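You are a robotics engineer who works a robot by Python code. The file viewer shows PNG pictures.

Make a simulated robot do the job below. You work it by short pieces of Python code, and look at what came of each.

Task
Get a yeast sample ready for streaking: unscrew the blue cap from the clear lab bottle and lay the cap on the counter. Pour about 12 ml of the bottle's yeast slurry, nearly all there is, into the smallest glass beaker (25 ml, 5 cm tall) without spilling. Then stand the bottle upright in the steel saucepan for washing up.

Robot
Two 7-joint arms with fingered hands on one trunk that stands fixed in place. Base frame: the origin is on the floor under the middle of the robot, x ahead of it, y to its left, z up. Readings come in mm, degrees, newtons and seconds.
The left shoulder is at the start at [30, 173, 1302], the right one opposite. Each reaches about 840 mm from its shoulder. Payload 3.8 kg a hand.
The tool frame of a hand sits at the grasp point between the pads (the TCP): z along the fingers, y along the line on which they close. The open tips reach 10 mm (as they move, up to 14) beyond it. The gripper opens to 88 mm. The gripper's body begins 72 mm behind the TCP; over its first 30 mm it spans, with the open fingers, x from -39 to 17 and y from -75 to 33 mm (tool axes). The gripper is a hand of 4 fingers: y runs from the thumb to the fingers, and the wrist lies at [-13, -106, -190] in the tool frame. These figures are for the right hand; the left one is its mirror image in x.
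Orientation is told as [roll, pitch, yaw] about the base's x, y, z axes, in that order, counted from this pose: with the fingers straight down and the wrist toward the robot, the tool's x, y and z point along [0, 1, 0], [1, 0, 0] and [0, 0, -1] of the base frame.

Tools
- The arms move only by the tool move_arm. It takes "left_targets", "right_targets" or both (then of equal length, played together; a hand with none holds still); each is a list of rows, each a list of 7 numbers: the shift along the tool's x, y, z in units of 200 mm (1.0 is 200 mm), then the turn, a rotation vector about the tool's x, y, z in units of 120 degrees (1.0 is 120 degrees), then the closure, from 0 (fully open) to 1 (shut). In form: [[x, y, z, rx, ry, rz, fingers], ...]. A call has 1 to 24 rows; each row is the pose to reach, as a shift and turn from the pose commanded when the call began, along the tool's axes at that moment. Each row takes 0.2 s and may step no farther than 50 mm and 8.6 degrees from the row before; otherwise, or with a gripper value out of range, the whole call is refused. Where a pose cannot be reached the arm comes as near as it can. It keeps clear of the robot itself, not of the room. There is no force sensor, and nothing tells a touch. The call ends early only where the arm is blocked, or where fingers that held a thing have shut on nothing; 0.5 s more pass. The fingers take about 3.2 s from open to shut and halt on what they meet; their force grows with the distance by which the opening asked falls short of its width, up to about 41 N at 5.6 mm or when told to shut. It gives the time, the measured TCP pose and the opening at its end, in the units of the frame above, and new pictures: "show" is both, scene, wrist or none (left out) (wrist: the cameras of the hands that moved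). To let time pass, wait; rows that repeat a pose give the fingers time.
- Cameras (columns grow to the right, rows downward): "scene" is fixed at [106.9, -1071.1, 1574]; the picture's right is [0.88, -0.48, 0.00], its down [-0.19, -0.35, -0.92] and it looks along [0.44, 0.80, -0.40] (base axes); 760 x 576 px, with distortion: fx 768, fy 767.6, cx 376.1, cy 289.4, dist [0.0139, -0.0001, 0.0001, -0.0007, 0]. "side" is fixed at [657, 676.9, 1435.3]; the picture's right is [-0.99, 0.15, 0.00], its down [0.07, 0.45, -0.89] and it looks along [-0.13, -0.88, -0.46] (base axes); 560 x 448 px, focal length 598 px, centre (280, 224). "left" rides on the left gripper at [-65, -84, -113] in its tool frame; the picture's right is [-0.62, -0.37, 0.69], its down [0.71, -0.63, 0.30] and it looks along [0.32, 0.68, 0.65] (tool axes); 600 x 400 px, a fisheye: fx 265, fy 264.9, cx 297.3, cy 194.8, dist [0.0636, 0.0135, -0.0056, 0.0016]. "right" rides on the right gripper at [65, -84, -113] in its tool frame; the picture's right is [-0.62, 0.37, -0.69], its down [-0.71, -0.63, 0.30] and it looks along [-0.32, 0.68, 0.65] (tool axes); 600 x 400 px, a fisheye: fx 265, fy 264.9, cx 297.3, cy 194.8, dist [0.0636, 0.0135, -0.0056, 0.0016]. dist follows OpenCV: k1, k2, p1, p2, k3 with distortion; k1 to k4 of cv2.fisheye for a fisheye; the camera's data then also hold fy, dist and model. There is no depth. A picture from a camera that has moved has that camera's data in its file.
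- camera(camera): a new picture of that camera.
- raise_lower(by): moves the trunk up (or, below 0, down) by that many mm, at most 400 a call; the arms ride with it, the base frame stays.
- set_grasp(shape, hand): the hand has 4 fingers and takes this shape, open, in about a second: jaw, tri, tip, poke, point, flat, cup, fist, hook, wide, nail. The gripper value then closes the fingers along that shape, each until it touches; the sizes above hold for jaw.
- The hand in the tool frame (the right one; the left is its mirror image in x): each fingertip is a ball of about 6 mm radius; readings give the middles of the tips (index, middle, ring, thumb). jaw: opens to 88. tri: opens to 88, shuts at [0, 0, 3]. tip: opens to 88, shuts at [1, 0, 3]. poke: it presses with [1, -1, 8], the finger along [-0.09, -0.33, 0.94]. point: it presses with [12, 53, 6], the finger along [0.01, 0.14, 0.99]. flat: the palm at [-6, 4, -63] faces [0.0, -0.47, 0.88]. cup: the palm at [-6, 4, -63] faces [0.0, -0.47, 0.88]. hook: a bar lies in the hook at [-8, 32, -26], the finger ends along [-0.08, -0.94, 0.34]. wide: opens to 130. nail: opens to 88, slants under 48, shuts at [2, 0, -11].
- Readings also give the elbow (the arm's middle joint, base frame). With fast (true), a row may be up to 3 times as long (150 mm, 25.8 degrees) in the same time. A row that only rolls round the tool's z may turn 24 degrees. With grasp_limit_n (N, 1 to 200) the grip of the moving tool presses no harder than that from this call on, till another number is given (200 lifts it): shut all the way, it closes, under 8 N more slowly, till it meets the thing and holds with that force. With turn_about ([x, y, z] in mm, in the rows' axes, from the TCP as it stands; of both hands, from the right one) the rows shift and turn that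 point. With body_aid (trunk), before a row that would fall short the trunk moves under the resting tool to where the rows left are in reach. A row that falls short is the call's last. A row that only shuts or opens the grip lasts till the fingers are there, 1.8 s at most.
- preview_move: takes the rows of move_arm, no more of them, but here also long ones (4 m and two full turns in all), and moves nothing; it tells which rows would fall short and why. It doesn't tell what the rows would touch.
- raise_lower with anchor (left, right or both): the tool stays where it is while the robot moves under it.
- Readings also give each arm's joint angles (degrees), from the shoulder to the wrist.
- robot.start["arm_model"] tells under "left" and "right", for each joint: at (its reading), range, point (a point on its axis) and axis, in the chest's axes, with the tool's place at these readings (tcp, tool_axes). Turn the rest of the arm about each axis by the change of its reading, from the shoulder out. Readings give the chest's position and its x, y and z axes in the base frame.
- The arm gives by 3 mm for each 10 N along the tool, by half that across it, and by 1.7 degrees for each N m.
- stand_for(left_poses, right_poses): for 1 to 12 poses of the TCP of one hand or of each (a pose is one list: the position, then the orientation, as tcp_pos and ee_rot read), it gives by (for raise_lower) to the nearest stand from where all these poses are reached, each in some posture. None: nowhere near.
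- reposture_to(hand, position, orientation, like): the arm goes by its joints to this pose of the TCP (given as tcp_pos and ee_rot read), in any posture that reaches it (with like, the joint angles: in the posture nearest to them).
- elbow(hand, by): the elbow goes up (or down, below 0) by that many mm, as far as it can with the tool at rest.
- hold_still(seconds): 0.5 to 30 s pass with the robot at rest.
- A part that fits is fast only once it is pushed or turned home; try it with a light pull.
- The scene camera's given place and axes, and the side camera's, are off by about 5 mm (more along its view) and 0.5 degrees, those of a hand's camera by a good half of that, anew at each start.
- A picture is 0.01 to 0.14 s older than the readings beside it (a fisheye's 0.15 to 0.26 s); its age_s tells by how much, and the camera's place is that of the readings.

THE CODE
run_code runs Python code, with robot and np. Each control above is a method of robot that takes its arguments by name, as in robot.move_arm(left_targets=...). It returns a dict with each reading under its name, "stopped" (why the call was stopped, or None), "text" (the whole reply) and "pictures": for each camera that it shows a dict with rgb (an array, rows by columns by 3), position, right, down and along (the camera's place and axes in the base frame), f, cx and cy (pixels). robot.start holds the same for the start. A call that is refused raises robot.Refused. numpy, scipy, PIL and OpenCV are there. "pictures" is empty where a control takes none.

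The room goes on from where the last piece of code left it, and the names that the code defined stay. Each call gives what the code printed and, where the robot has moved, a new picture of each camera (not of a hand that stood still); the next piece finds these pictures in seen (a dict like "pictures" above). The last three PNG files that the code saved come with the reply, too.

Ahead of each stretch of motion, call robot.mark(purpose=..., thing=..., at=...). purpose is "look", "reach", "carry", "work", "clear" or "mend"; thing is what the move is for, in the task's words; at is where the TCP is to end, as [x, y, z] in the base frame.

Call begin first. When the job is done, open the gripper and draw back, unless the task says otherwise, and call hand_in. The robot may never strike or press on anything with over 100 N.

Request:
begin()

```text
The code runs in /workdir/runs/start0.
t: 0.0
left_tcp_pos: [482.6, 135.2, 1235.8]
left_ee_rot: [0.1, 0.0, -0.1]
left_gripper_width: 87.3
left_shape: jaw
left_fingertips: [[-4.9, 48.2, 2.0], [9.4, 50.3, 3.1], [22.9, 50.0, -1.8], [0.2, -50.2, 1.5]]
left_joint angles: [-20.4, 16.2, -11.0, 120.7, -68.5, 21.0, 64.9]
left_elbow: [147.8, 241.9, 1596.1]
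right_tcp_pos: [392.6, -278.4, 1225.3]
right_ee_rot: [0.0, -0.1, 0.1]
right_gripper_width: 87.9
right_shape: jaw
right_fingertips: [[4.3, 48.5, 2.2], [-9.0, 50.3, 3.1], [-23.8, 50.3, 0.0], [0.1, -49.9, 0.6]]
right_joint angles: [16.1, -2.1, 0.6, 134.9, -44.0, 8.5, 19.2]
right_elbow: [53.4, -288.2, 1606.1]
trunk travel left (down, up): [-309.0, 281.0]
chest position: [0.2, -0.7, 1301.7]
chest axes: [[1.0, 0.0, -0.0002], [0.0, 1.0, 0.0], [0.0002, 0.0, 1.0]]
at 0 s; pictures: scene, right, left, side
```

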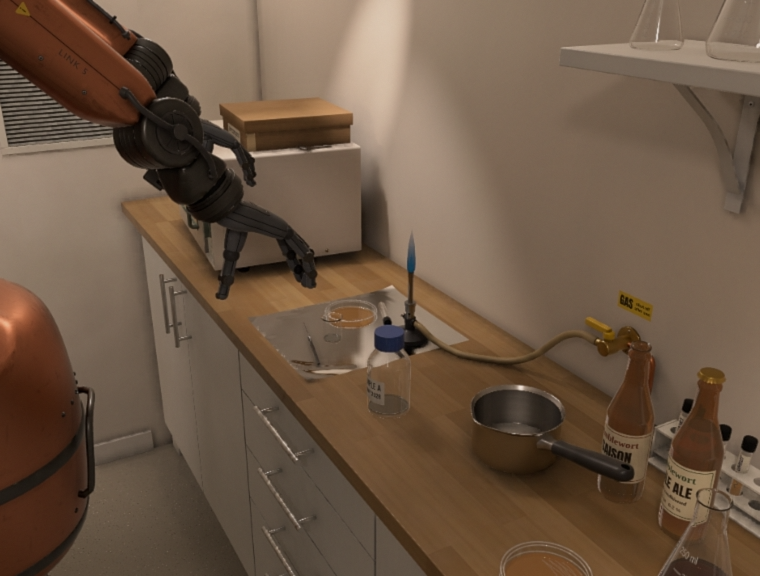

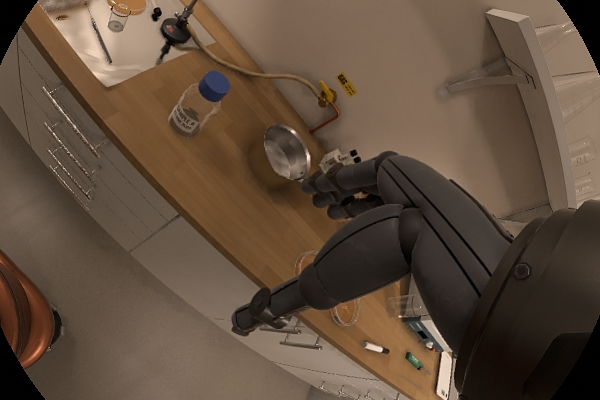

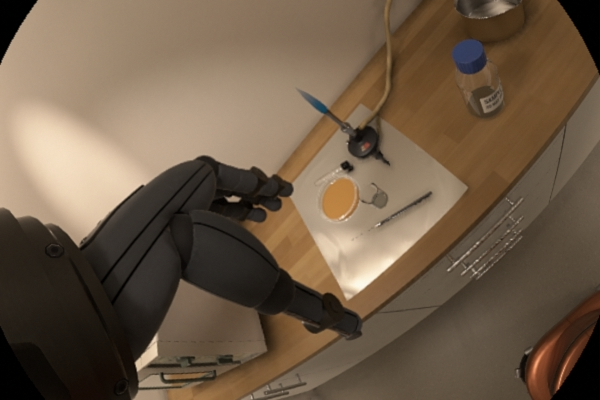

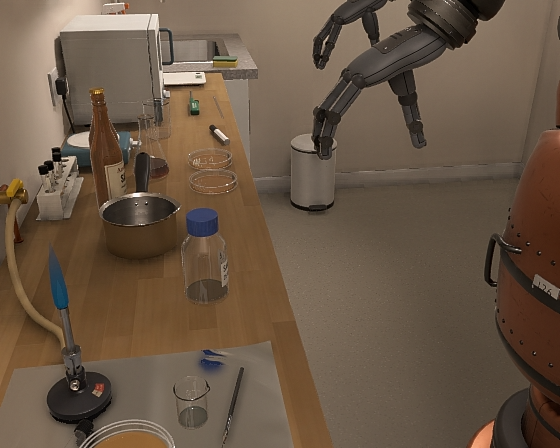

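```python
import numpy as np, cv2
from PIL import Image
s=robot.start
for k,v in s.items():
    if k not in('pictures',): print(k, v)
for k,p in s['pictures'].items():
    print(k,{a:(b if a!='rgb' else b.shape) for a,b in p.items()})
def crop(p,box,sc,name):
    im=Image.fromarray(p['rgb'] if isinstance(p,dict) else p).crop(box)
    im=im.resize((int(im.width*sc),int(im.height*sc)),Image.BICUBIC); im.save(name)
P0=s['pictures']
crop(P0['scene'],(280,270,480,430),5,'a.png')
crop(P0['side'],(90,180,280,448),4,'b.png')
crop(P0['left'],(300,20,540,260),4,'c.png')
```

```text
stopped None
text t: 0.0
left_tcp_pos: [482.6, 135.2, 1235.8]
left_ee_rot: [0.1, 0.0, -0.1]
left_gripper_width: 87.3
left_shape: jaw
left_fingertips: [[-4.9, 48.2, 2.0], [9.4, 50.3, 3.1], [22.9, 50.0, -1.8], [0.2, -50.2, 1.5]]
left_joint angles: [-20.4, 16.2, -11.0, 120.7, -68.5, 21.0, 64.9]
left_elbow: [147.8, 241.9, 1596.1]
right_tcp_pos: [392.6, -278.4, 1225.3]
right_ee_rot: [0.0, -0.1, 0.1]
right_gripper_width: 87.9
right_shape: jaw
right_fingertips: [[4.3, 48.5, 2.2], [-9.0, 50.3, 3.1], [-23.8, 50.3, 0.0], [0.1, -49.9, 0.6]]
right_joint angles: [16.1, -2.1, 0.6, 134.9, -44.0, 8.5, 19.2]
right_elbow: [53.4, -288.2, 1606.1]
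trunk travel left (down, up): [-309.0, 281.0]
chest position: [0.2, -0.7, 1301.7]
chest axes: [[1.0, 0.0, -0.0002], [0.0, 1.0, 0.0], [0.0002, 0.0, 1.0]]
t 0.0
left_tcp_pos [482.6, 135.2, 1235.8]
left_ee_rot [0.1, 0.0, -0.1]
left_gripper_width 87.3
left_shape jaw
left_fingertips [[-4.9, 48.2, 2.0], [9.4, 50.3, 3.1], [22.9, 50.0, -1.8], [0.2, -50.2, 1.5]]
left_joint angles [-20.4, 16.2, -11.0, 120.7, -68.5, 21.0, 64.9]
left_elbow [147.8, 241.9, 1596.1]
right_tcp_pos [392.6, -278.4, 1225.3]
right_ee_rot [0.0, -0.1, 0.1]
right_gripper_width 87.9
right_shape jaw
right_fingertips [[4.3, 48.5, 2.2], [-9.0, 50.3, 3.1], [-23.8, 50.3, 0.0], [0.1, -49.9, 0.6]]
right_joint angles [16.1, -2.1, 0.6, 134.9, -44.0, 8.5, 19.2]
right_elbow [53.4, -288.2, 1606.1]
trunk travel left (down, up) [-309.0, 281.0]
chest position [0.2, -0.7, 1301.7]
chest axes [[1.0, 0.0, -0.0002], [0.0, 1.0, 0.0], [0.0002, 0.0, 1.0]]
arm_model {'left': {'at': [-20.43, 16.19, -10.97, 120.71, -68.47, 20.95, 64.89], 'range': [[-129.0, 129.0], [-84.0, 118.0], [-147.0, 147.0], [2.0, 147.0], [-164.0, 164.0], [-115.0, 115.0], [-172.0, 172.0]], 'point': [[29.8, 119.3, -148.3], [29.7, 173.5, 0.3], [55.0, 196.5, 90.7], [147.6, 241.8, 294.6], [237.9, 214.0, 257.1], [376.2, 148.4, 124.7], [418.3, 148.4, 68.8]], 'axis': [[-0.0002, 0.3429, 0.9394], [0.3491, 0.8803, -0.3213], [-0.2612, -0.2379, -0.9355], [0.1714, 0.9423, -0.2875], [-0.6833, 0.3239, 0.6544], [0.7231, 0.4243, 0.5451], [-0.602, 0.0001, 0.7985]], 'slides': [False, False, False, False, False, False, False], 'tcp': [482.1, 135.8, -65.1], 'tool_axes': [[0.0001, 1.0, 0.0], [1.0, -0.0001, 0.0002], [0.0002, 0.0, -1.0]]}, 'right': {'at': [16.09, -2.06, 0.64, 134.85, -44.0, 8.54, 19.25], 'range': [[-129.0, 129.0], [-84.0, 118.0], [-147.0, 147.0], [2.0, 147.0], [-164.0, 164.0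], [-115.0, 115.0], [-172.0, 172.0]], 'point': [[29.8, -119.2, -148.3], [29.7, -173.4, 0.3], [26.4, -205.6, 91.4], [52.7, -290.2, 302.0], [143.3, -300.4, 257.1], [286.5, -290.5, 114.4], [328.6, -290.5, 58.5]], 'axis': [[0.0002, 0.3429, -0.9394], [0.2772, 0.9026, 0.3295], [-0.0347, -0.3333, 0.9422], [0.2663, 0.9056, 0.3302], [0.7074, 0.049, -0.7052], [-0.2632, 0.9441, -0.1984], [0.6021, 0.0001, -0.7985]], 'slides': [False, False, False, False, False, False, False], 'tcp': [392.4, -277.9, -75.4], 'tool_axes': [[0.0, 1.0, 0.0001], [1.0, 0.0, 0.0003], [0.0003, 0.0001, -1.0]]}}
scene {'position': array([  106.9, -1071.1,  1574. ]), 'right': array([ 0.8754, -0.4834,  0.    ]), 'down': array([-0.1914, -0.3465, -0.9183]), 'along': array([ 0.4439,  0.8039, -0.3959]), 'f': 768.0, 'cx': 376.1, 'cy': 289.4, 'fy': 767.6, 'dist': array([ 0.0139, -0.0001,  0.0001, -0.0007,  0.    ]), 'model': 'radial', 'age_s': 0.095, 'rgb': (576, 760, 3)}
right {'position': array([ 308.1, -212.5, 1336.9]), 'right': array([ 0.3677, -0.6207,  0.6925]), 'down': array([-0.6317, -0.7132, -0.3038]), 'along': array([ 0.6825, -0.3258, -0.6543]), 'f': 265.0, 'cx': 297.3, 'cy': 194.8, 'fy': 264.9, 'dist': array([ 0.0636,  0.0135, -0.0056,  0.0016]), 'model': 'fisheye', 'age_s': 0.22, 'rgb': (400, 600, 3)}
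left {'position': array([ 398.9,   69.9, 1349.4]), 'right': array([-0.3684, -0.6193, -0.6933]), 'down': array([-0.6288,  0.7153, -0.3048]), 'along': array([ 0.6847,  0.3238, -0.6529]), 'f': 265.0, 'cx': 297.3, 'cy': 194.8, 'fy': 264.9, 'dist': array([ 0.0636,  0.0135, -0.0056,  0.0016]), 'model': 'fisheye', 'age_s': 0.217, 'rgb': (400, 600, 3)}
side {'position': array([ 657. ,  676.9, 1435.3]), 'right': array([-0.9885,  0.1515,  0.    ]), 'down': array([ 0.0693,  0.4524, -0.8891]), 'along': array([-0.1347, -0.8788, -0.4577]), 'f': 598.4, 'cx': 280.0, 'cy': 224.0, 'age_s': 0.065, 'rgb': (448, 560, 3)}
at 0 s; pictures: a.png, b.png, c.png
```

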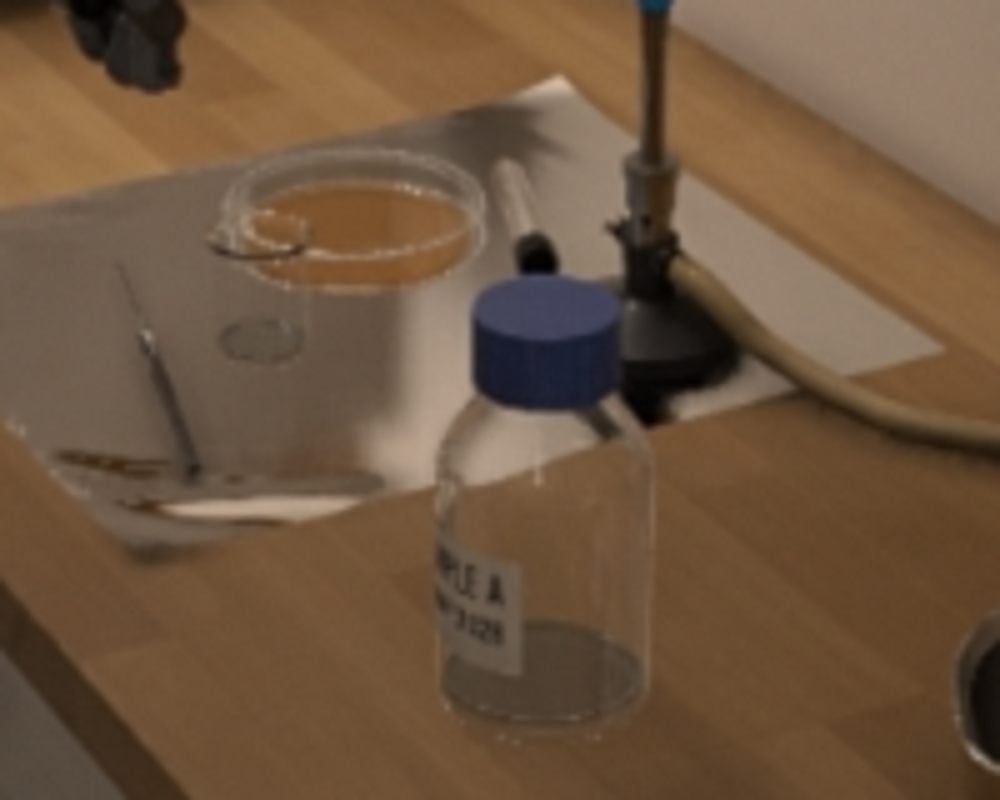

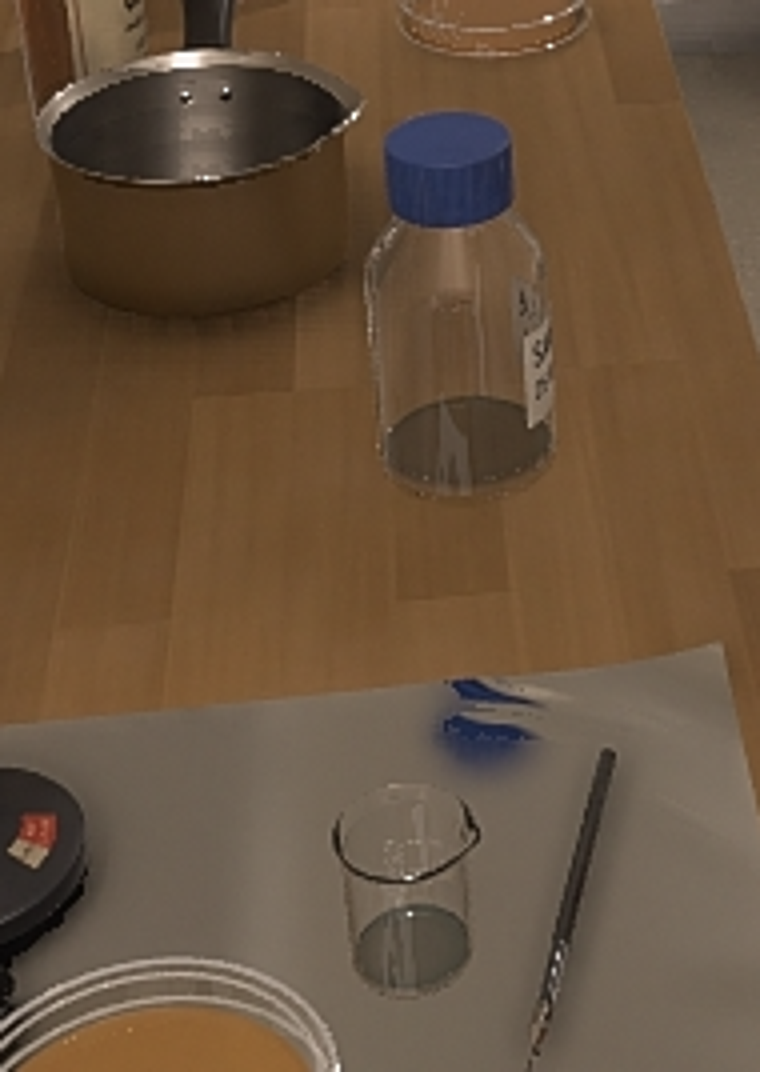

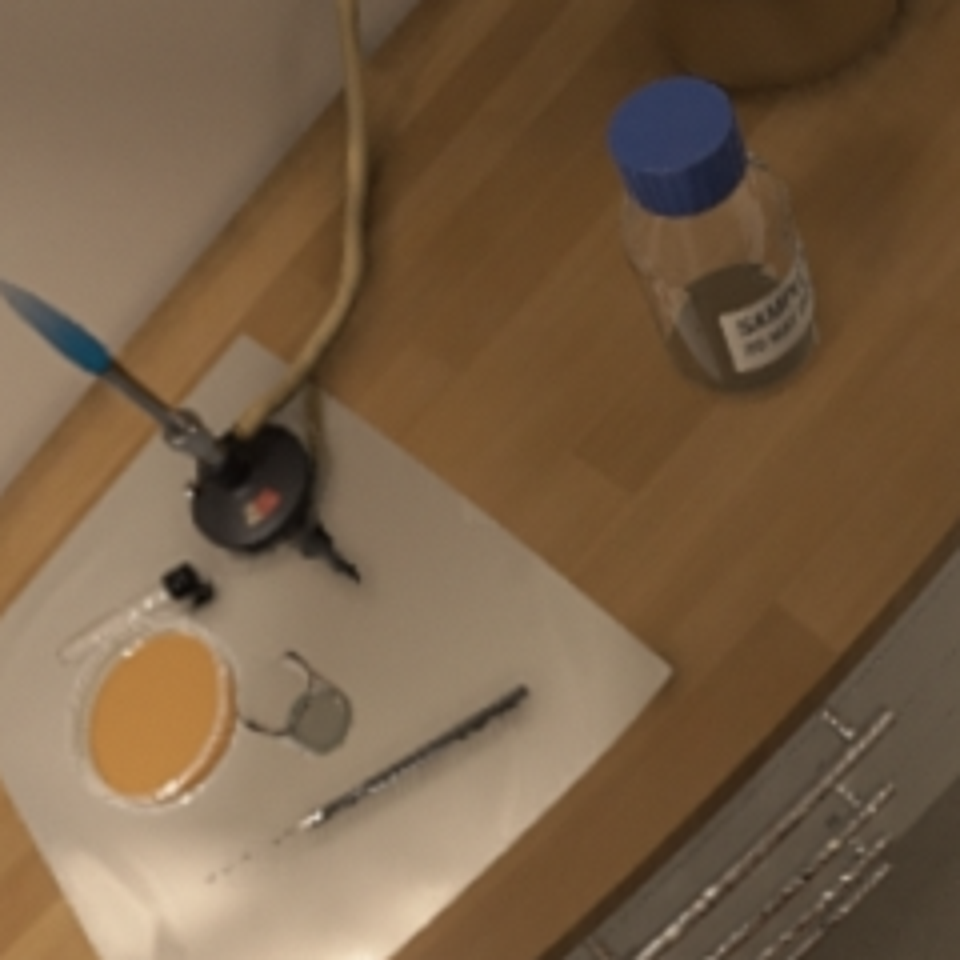

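```python
from scipy.spatial.transform import Rotation as Rot
from scipy.optimize import least_squares
def camR(p): return np.array([p['right'],p['down'],p['along']],float)
def proj(p,X):
    X=np.atleast_2d(np.asarray(X,float)); c=(X-p['position'])@camR(p).T
    fx=p['f'];fy=p.get('fy',fx); m=p.get('model')
    if m=='fisheye':
        r=np.hypot(c[:,0],c[:,1]); th=np.arctan2(r,c[:,2]); k=p['dist']
        td=th*(1+k[0]*th**2+k[1]*th**4+k[2]*th**6+k[3]*th**8)
        x=c[:,0]/np.maximum(r,1e-9)*td;y=c[:,1]/np.maximum(r,1e-9)*td
    else:
        x=c[:,0]/c[:,2];y=c[:,1]/c[:,2]
        if m=='radial':
            k1,k2,p1,p2,k3=p['dist'];r2=x*x+y*y;d=1+k1*r2+k2*r2**2+k3*r2**3
            x,y=x*d+2*p1*x*y+p2*(r2+2*x*x),y*d+p1*(r2+2*y*y)+2*p2*x*y
    return np.c_[fx*x+p['cx'],fy*y+p['cy']]
def ray(p,uv):
    fx=p['f'];fy=p.get('fy',fx); m=p.get('model')
    x=(uv[0]-p['cx'])/fx;y=(uv[1]-p['cy'])/fy
    if m=='fisheye':
        td=np.hypot(x,y);th=td;k=p['dist']
        for i in range(30): th=td/(1+k[0]*th**2+k[1]*th**4+k[2]*th**6+k[3]*th**8)
        d=np.array([x/td*np.sin(th),y/td*np.sin(th),np.cos(th)])
    else:
        if m=='radial':
            K=np.array([[fx,0,p['cx']],[0,fy,p['cy']],[0,0,1]])
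            x,y=cv2.undistortPoints(np.array([[uv]],float),K,np.array(p['dist'],float))[0,0]
        d=np.array([x,y,1.])
    d=np.linalg.solve(camR(p),d); return np.array(p['position'],float),d/np.linalg.norm(d)
def tri(obs):
    A=np.zeros((3,3));b=np.zeros(3)
    for p,uv in obs:
        o,d=ray(p,uv);M=np.eye(3)-np.outer(d,d);A+=M;b+=M@o
    X=np.linalg.solve(A,b)
    return X.round(1),[ (proj(p,X)[0]-uv).round(1) for p,uv in obs]
def onz(p,uv,z):
    o,d=ray(p,uv);return o+d*(z-o[2])/d[2]
def un(box,sc,xy): return (box[0]+xy[0]/sc-0.5,box[1]+xy[1]/sc-0.5)
A=lambda *xy:(P0['scene'],un((280,270),5,xy)); B=lambda *xy:(P0['side'],un((90,180),4,xy)); C=lambda *xy:(P0['left'],un((300,20),4,xy))
print('cap top',tri([A(547,307),B(448,141),C(673,128),(P0['right'],(215,83))]))
print('bottle liquid',tri([A(543,670),B(468,441)]))
print('beaker bottom',tri([A(262,340),B(411,947),C(319,718)]))
print('foil corner',tri([A(135,562),B(722,645),C(671,670)]))
print('loop end',tri([A(194,470),B(609,752),C(526,690)]))
crop(P0['right'],(80,0,380,200),4,'a.png')
crop(P0['scene'],(440,330,720,540),4,'b.png')
crop(P0['side'],(40,60,280,270),4,'c.png')
```

```text
cap top (array([ 650.2, -130.7, 1037.1]), [array([ 0.6, -1.4]), array([1. , 1.3]), array([0.8, 1. ]), array([1.5, 0. ])])
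bottle liquid (array([ 649.7, -132.7,  903.8]), [array([ 1.1, -0.5]), array([1.2, 0.5])])
beaker bottom (array([679.5, 137.9, 901.5]), [array([ 1.4, -2.3]), array([0.8, 2.2]), array([2. , 0.3])])
foil corner (array([568.3,   9.2, 899.3]), [array([ 1.7, -2.6]), array([0.5, 2.6]), array([2.8, 0.2])])
loop end (array([612.7,  58.4, 899.4]), [array([ 1.1, -2. ]), array([0.7, 2.3]), array([ 1.9, -0.3])])
at 0 s; pictures: a.png, b.png, c.png
```

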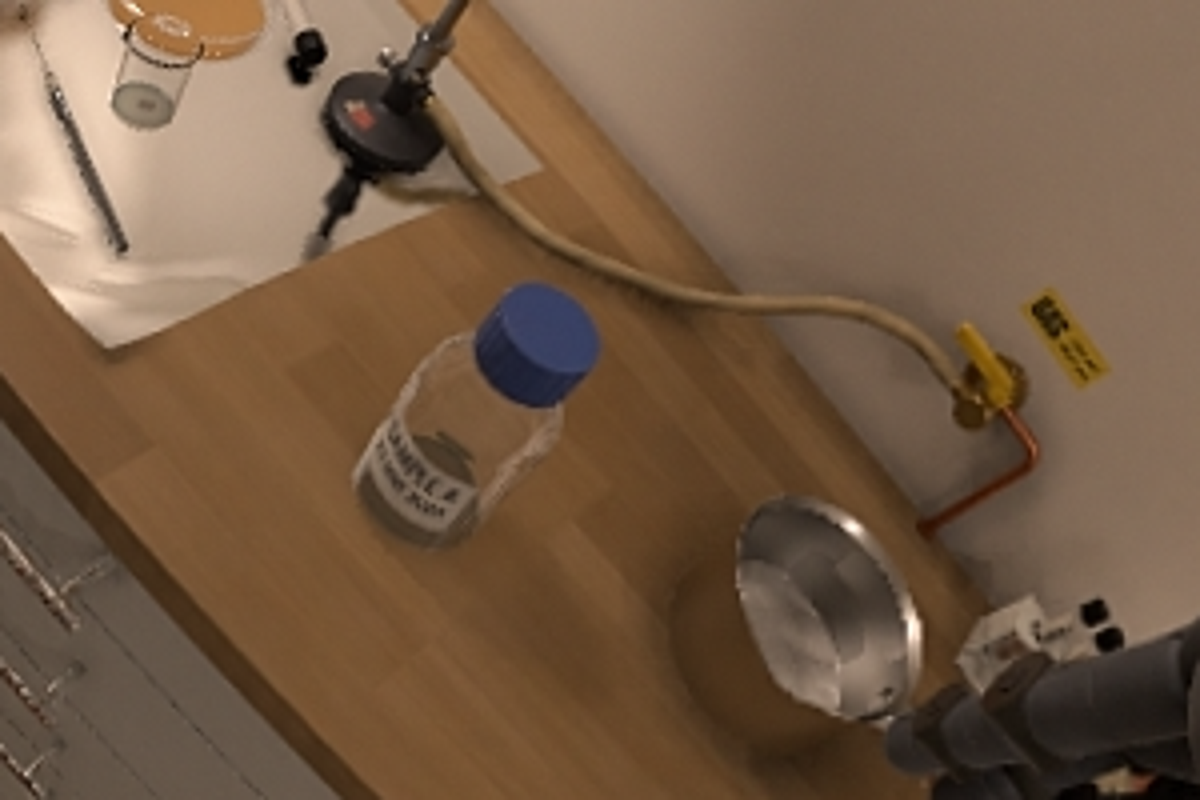

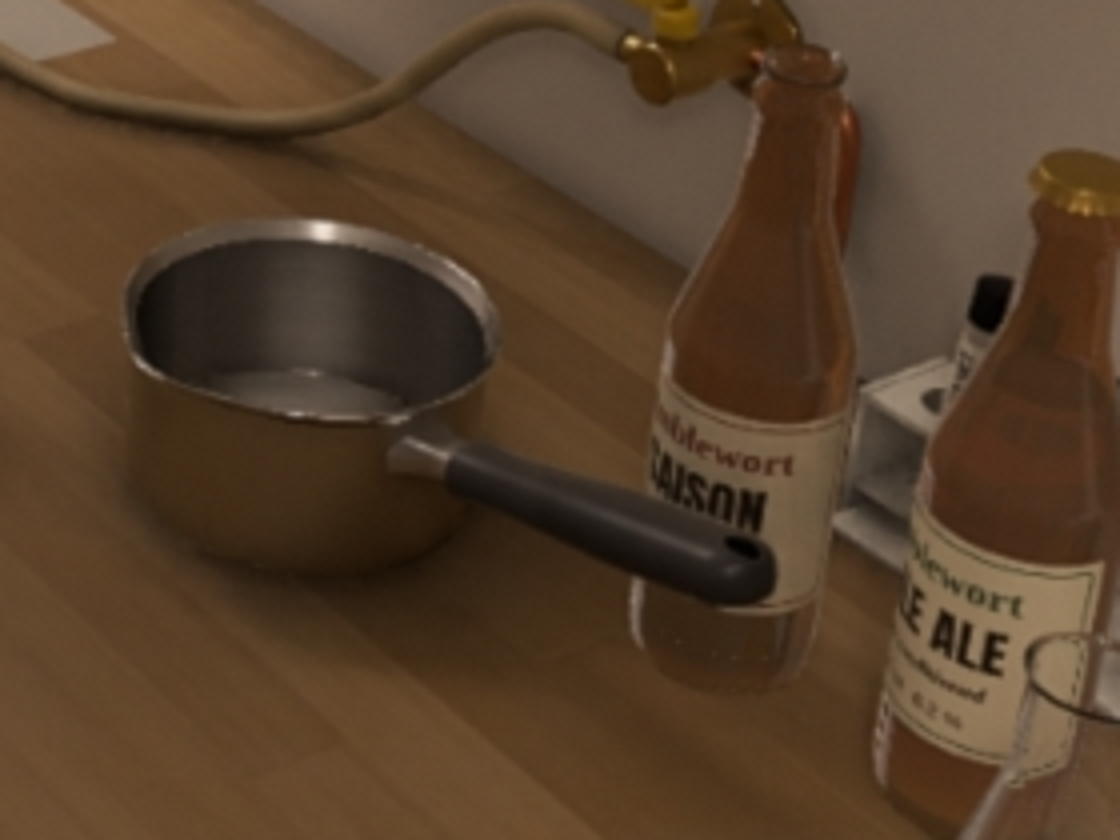

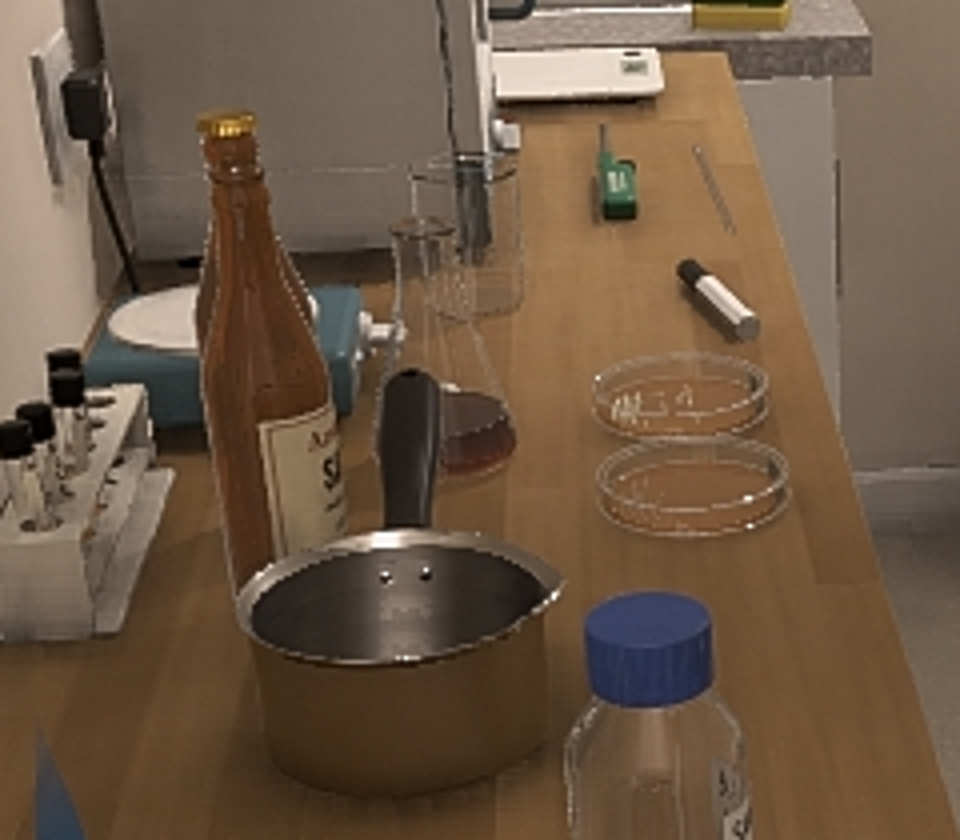

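```python
R0=np.array([[0,1,0],[1,0,0],[0,0,-1]],float).T
def rpy2R(r): return Rot.from_euler('xyz',r,degrees=True).as_matrix()@R0
def R2rpy(R): return Rot.from_matrix(R@R0.T).as_euler('xyz',degrees=True)
def tips(st,h): return np.array(st[h+'_tcp_pos'])+np.array(st[h+'_fingertips'])@rpy2R(st[h+'_ee_rot']).T
from PIL import ImageDraw
def ov(p,box,sc,name,curves=(),pts=(),gain=1.0):
    a=np.clip(p['rgb'].astype(float)*gain,0,255).astype(np.uint8)
    im=Image.fromarray(a).crop(box); im=im.resize((int(im.width*sc),int(im.height*sc)),Image.BICUBIC); d=ImageDraw.Draw(im)
    for c in curves:
        uv=(proj(p,c)+0.5-np.array(box[:2]))*sc
        for u,v in uv: d.ellipse([u-1,v-1,u+1,v+1],fill=(0,255,0))
    if len(pts):
        uv=(proj(p,pts)+0.5-np.array(box[:2]))*sc
        for u,v in uv: d.ellipse([u-3,v-3,u+3,v+3],outline=(255,0,0))
    im.save(name)
T=np.r_[tips(s,'left'),tips(s,'right')]
ov(P0['scene'],(130,110,340,320),5,'a.png',pts=T,gain=1.6)
ov(P0['side'],(290,0,490,180),5,'b.png',pts=T,gain=1.6)
ov(P0['left'],(160,130,400,360),4,'c.png',pts=T[:4],gain=1.6)
```

```text
at 0 s; pictures: a.png, b.png, c.png
```

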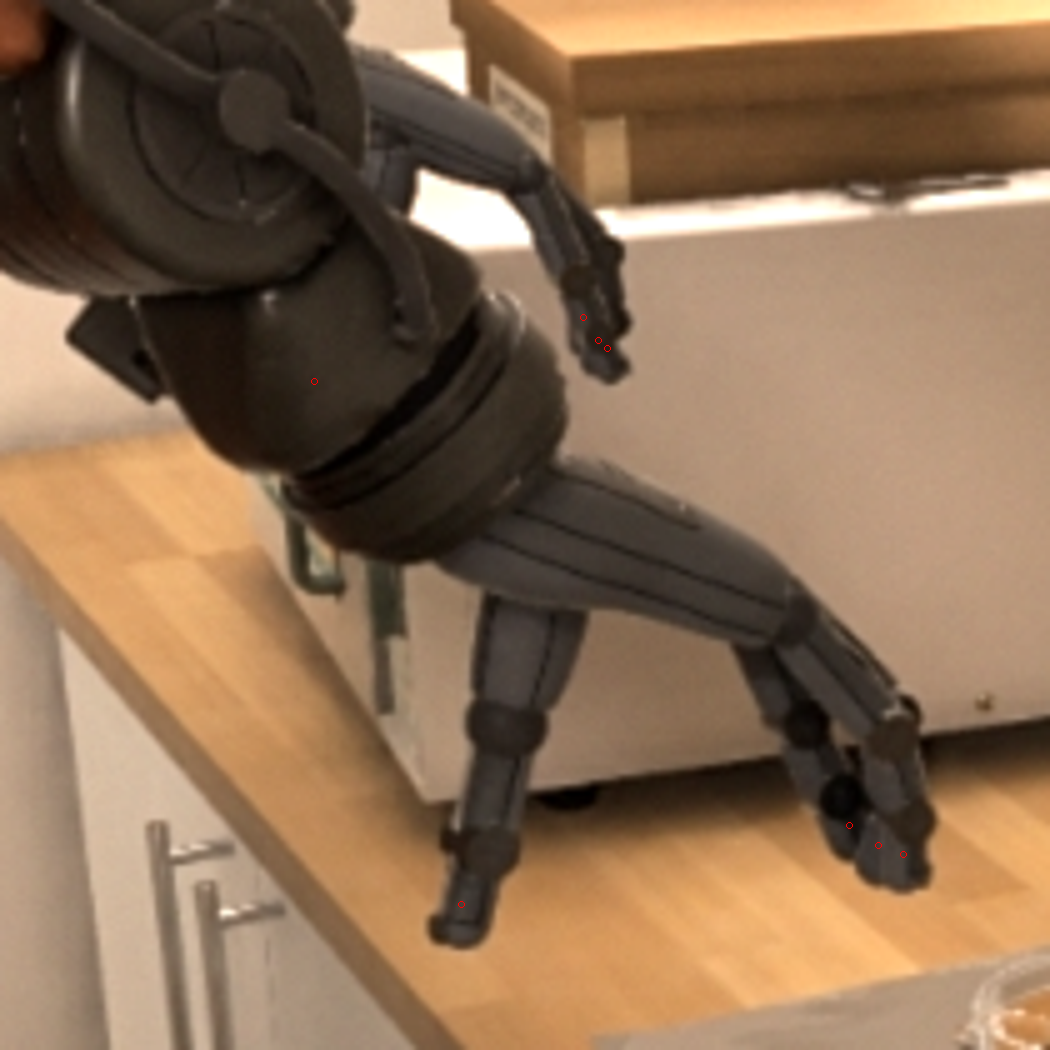

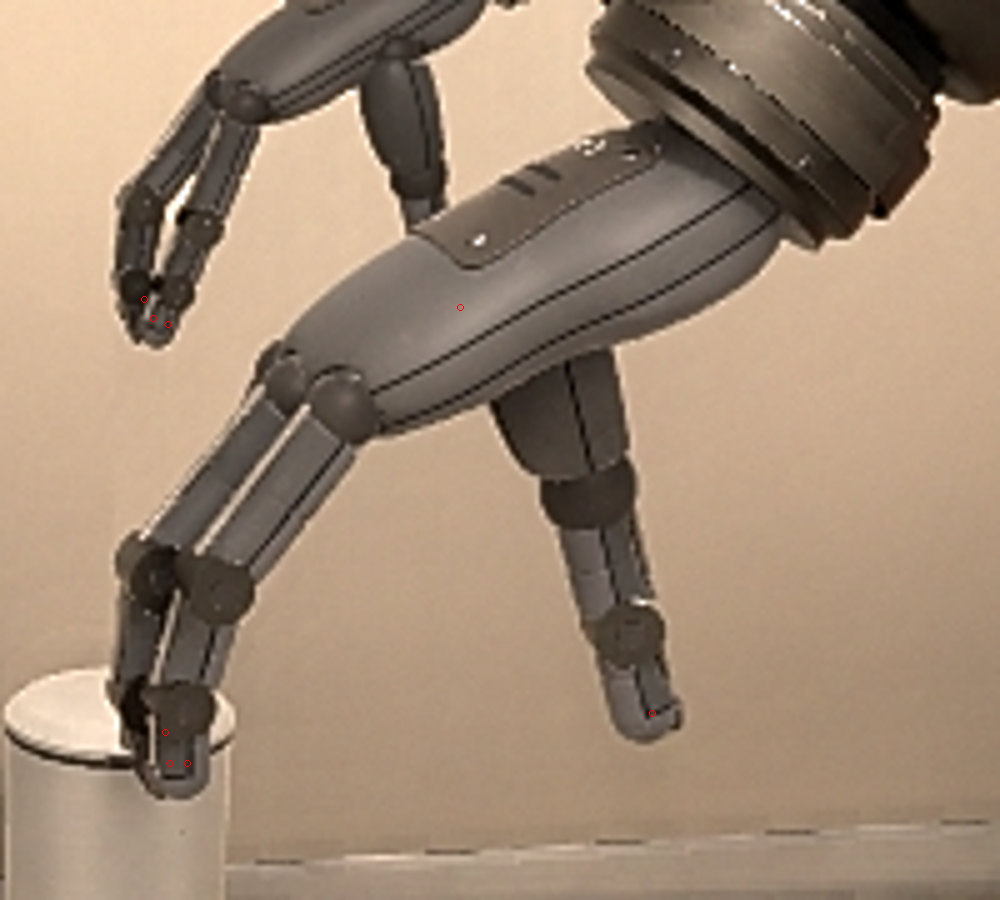

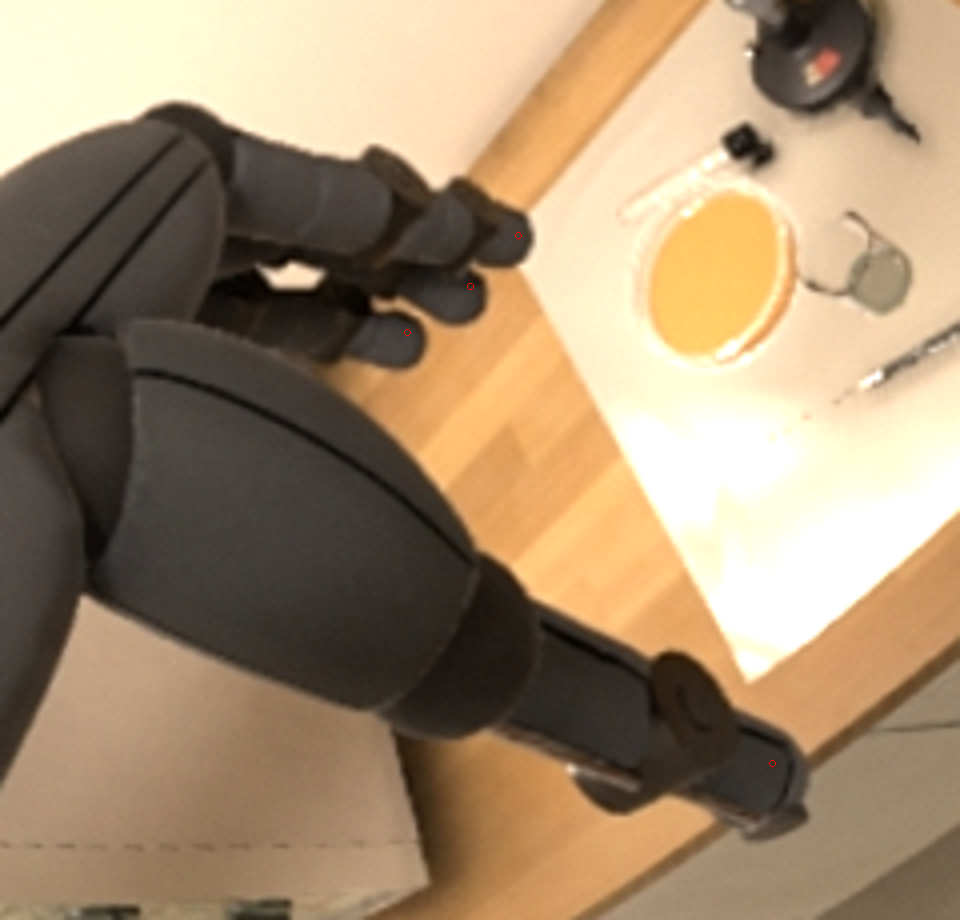

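```python
ov(P0['scene'],(230,270,430,420),6,'a.png',gain=1.4)
ov(P0['scene'],(560,270,740,400),6,'b.png',gain=1.4)
ov(P0['right'],(210,140,400,350),5,'c.png',pts=T[4:],gain=1.6)
```

```text
at 0 s; pictures: a.png, b.png, c.png
```

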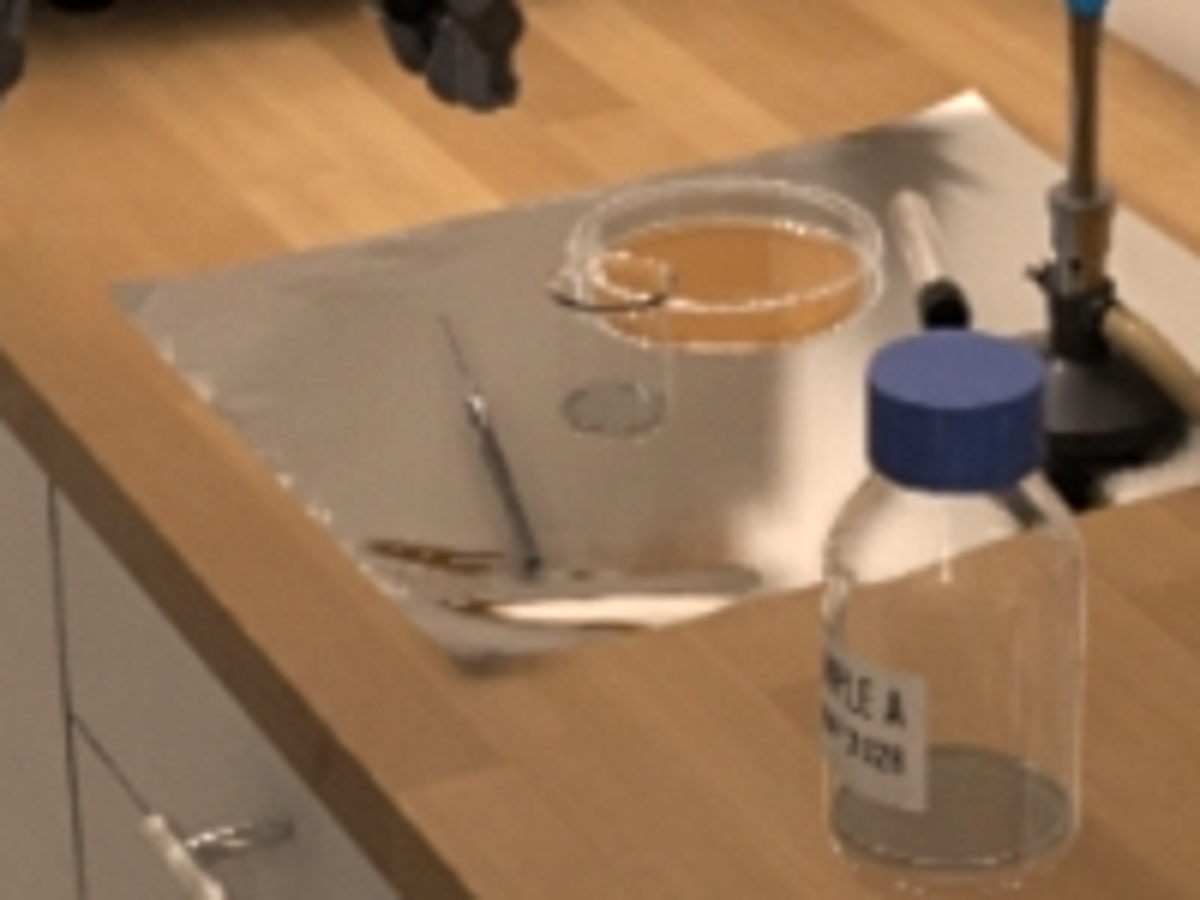

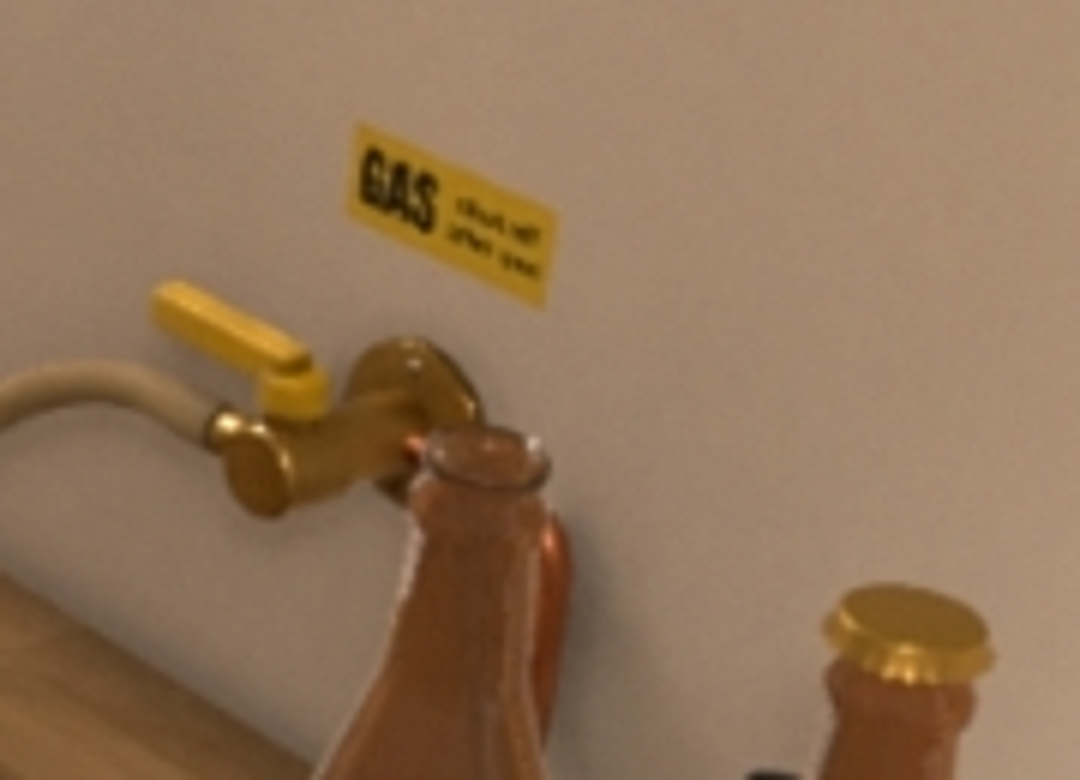

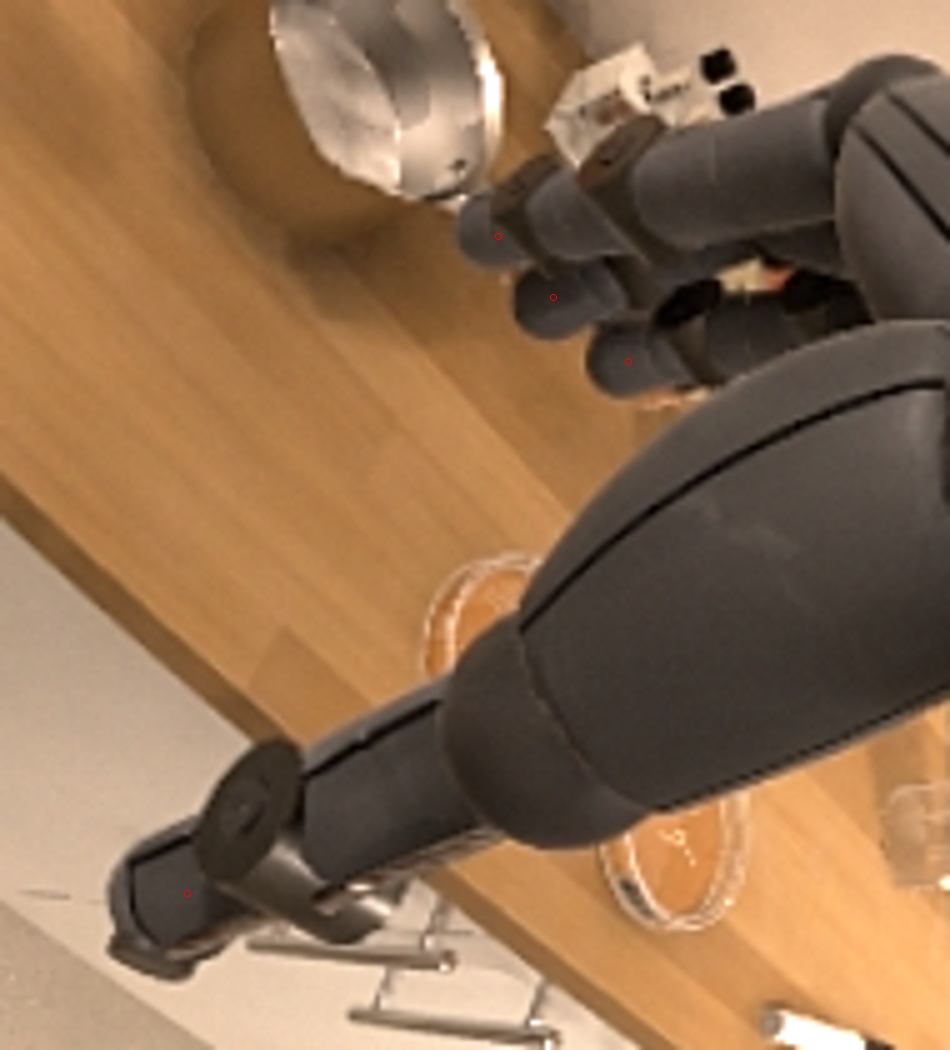

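```python
def U(cam,box,sc): return lambda *xy:(cam,un(box,sc,xy))
a=U('scene',(280,270),5);b=U('side',(90,180),4);c=U('left',(300,20),4);d=U('right',(80,0),4)
e=U('scene',(230,270),6);f=U('scene',(560,270),6);g=U('side',(40,60),4);h_=U('scene',(440,330),4)
sT=U('scene',(130,110),5);dT=U('side',(290,0),5);lT=U('left',(160,130),4);rT=U('right',(210,140),5)
LM={'cap':[a(547,307),b(448,141),c(673,128),d(552,327)],
'bk':[a(262,340),b(411,947),c(319,718),d(141,104)],
'f1':[e(470,682),b(722,645),c(671,670),d(110,349)],
'f2':[a(945,350),c(243,334),d(543,170)],
'f3':[e(108,286),lT(749,682)],
'loop':[a(194,470),b(609,752),c(526,690),d(123,248)],
'tube':[a(536,252),c(182,582),d(311,45)],
'red':[b(38,830),c(266,501),d(362,119)],
'g1':[f(357,121),d(1049,287)],'g2':[f(559,212),d(1110,370)],'g3':[f(544,311),d(1081,389)],'g4':[f(344,213),d(1021,309)],
'liq':[a(543,670),b(468,441)],
'ale':[f(912,615),g(226,118)],'sais':[f(486,457),g(233,171)],
'hole':[h_(742,549),g(408,373)],
'wood':[e(395,793),d(100,482)],
}
KN=[(T[7],sT(464,922)),(T[6],sT(905,868)),(T[0],sT(607,365)),(T[3],dT(642,711)),(T[2],dT(178,768)),(T[4],dT(157,328)),
(T[0],lT(502,238)),(T[1],lT(456,295)),(T[2],lT(396,339)),(T[4],rT(494,232)),(T[5],rT(551,301)),(T[6],rT(622,360))]
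cams=['scene','side','left','right']
def adj(p,v):
    q=dict(p);R=camR(p); u,_,vt=np.linalg.svd(R);R=u@vt
    q['position']=np.array(p['position'])+R.T@v[:3]
    R=Rot.from_rotvec(np.radians(v[3:])).as_matrix()@R
    q['right'],q['down'],q['along']=R;return q
names=list(LM)
X0=np.array([tri([(P0[k],uv) for k,uv in LM[n]])[0] for n in names])
def res(x):
    Q={k:adj(P0[k],x[6*i:6*i+6]) for i,k in enumerate(cams)};r=[]
    for i,k in enumerate(cams):
        sc=1 if i<2 else .6
        r+=list(x[6*i:6*i+3]/(np.array([3.5,3.5,6])*sc))+list(x[6*i+3:6*i+6]/(.35*sc))
    for j,n in enumerate(names):
        for k,uv in LM[n]: r+=list((proj(Q[k],x[24+3*j:27+3*j])[0]-uv)/.4)
    for X,(k,uv) in KN: r+=list((proj(Q[k],X)[0]-uv)/1.0)
    return np.array(r)
sol=least_squares(res,np.r_[np.zeros(24),X0.ravel()],loss='soft_l1')
CAL={k:sol.x[6*i:6*i+6] for i,k in enumerate(cams)}
print({k:v.round(2) for k,v in CAL.items()})
for j,n in enumerate(names): print(n,sol.x[24+3*j:27+3*j].round(1))
print(res(sol.x)[24:].round(1))
def cal(pics): return {k:adj(p,CAL[k]) for k,p in pics.items()}
Q0=cal(P0)
```

```text
{'scene': array([-1.65,  0.17,  1.94, -0.31, -0.09,  0.16]), 'side': array([ 1.06,  0.46, -1.01, -0.08, -0.06, -0.18]), 'left': array([ 1.61, -1.1 ,  1.35, -0.  , -0.2 ,  0.07]), 'right': array([ 0.76,  0.24, -0.27,  0.05,  0.08,  0.01])}
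cap [ 649.5 -130.4 1041.2]
bk [678.8 137.6 905.5]
f1 [568.8  10.2 905.3]
f2 [909.8  10.2 901.7]
f3 [568.4 309.9 902.6]
loop [612.   58.4 903.8]
tube [801.9 142.3 912.7]
red [792.6  78.1 913.7]
g1 [ 996.9 -265.4 1092. ]
g2 [ 997.7 -334.2 1092.4]
g3 [ 996.8 -335.2 1065.6]
g4 [ 995.1 -266.9 1066.4]
liq [ 650.1 -129.   908.6]
ale [ 839.6 -562.7 1129.2]
sais [ 825.  -467.9 1125.4]
hole [ 760.4 -526.6  999.6]
wood [523.7 -41.6 902.7]
[-0.3  1.   0.  -0.6 -1.7 -0.4 -0.6  0.3  1.5 -0.   0.7  0.  -0.2  1.1
  1.2 -0.1 -0.6 -7.9 -2.2  0.3  0.6  0.2 -0.1  1.2  0.2  0.1  0.6  0.1
  0.  -1.  -0.5  0.2 -0.2 -0.4  0.4 -0.3  0.3  0.2  0.2 -0.1  0.1 -0.
 -0.3  0.7 -0.5 -0.9 -0.3 -0.3  0.   0.   0.4  0.5  0.8 -0.4 -0.1  0.3
  0.3 -0.3 -0.   0.2  0.3 -0.3  0.1 -0.6 -1.   1.   0.1 -0.3 -0.3  0.3
 -0.4  0.2 -0.4 -0.2 -0.4  0.7 -1.  -1.9  0.3 -0.5  0.6  0.7  0.3 -0.3
  0.6  0.5  0.6 -0.3 -0.6  0.4 -0.7 -0.1 -0.1  1.   0.1  0.1 -0.1  0.6
 -0.1 -0.6  0.4 -0.1  0.7  0.8  0.3 -0.5 -0.5 -0.2  0.2  0.4 -0.1 -1.3
  0.6 -0.2]
at 0 s; pictures: none, as the robot has not moved
```

```python
def circ(c,r,n=60,R=np.eye(3)):
    t=np.linspace(0,2*np.pi,n,endpoint=False);return np.array(c,float)+np.c_[r*np.cos(t),r*np.sin(t),0*t]@R.T
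bx,by=649.7,-130.0; ZT=902
cv=[circ([bx,by,1041],23.5),circ([bx,by,1016],23.5),circ([bx,by,908.5],35),circ([bx,by,985],35),
circ([678.8,137.6,953],17.5,30),circ([678.8,137.6,905],17,30),circ([755,-300,977],70,80),circ([755,-300,905],65,80)]
ov(Q0['scene'],(300,290,580,490),4.2,'a.png',cv,gain=1.4)
ov(Q0['side'],(90,180,280,448),4,'b.png',cv,gain=1.4)
ov(Q0['right'],(90,0,330,200),5,'c.png',cv,gain=1.4)
```

```text
at 0 s; pictures: a.png, b.png, c.png
```

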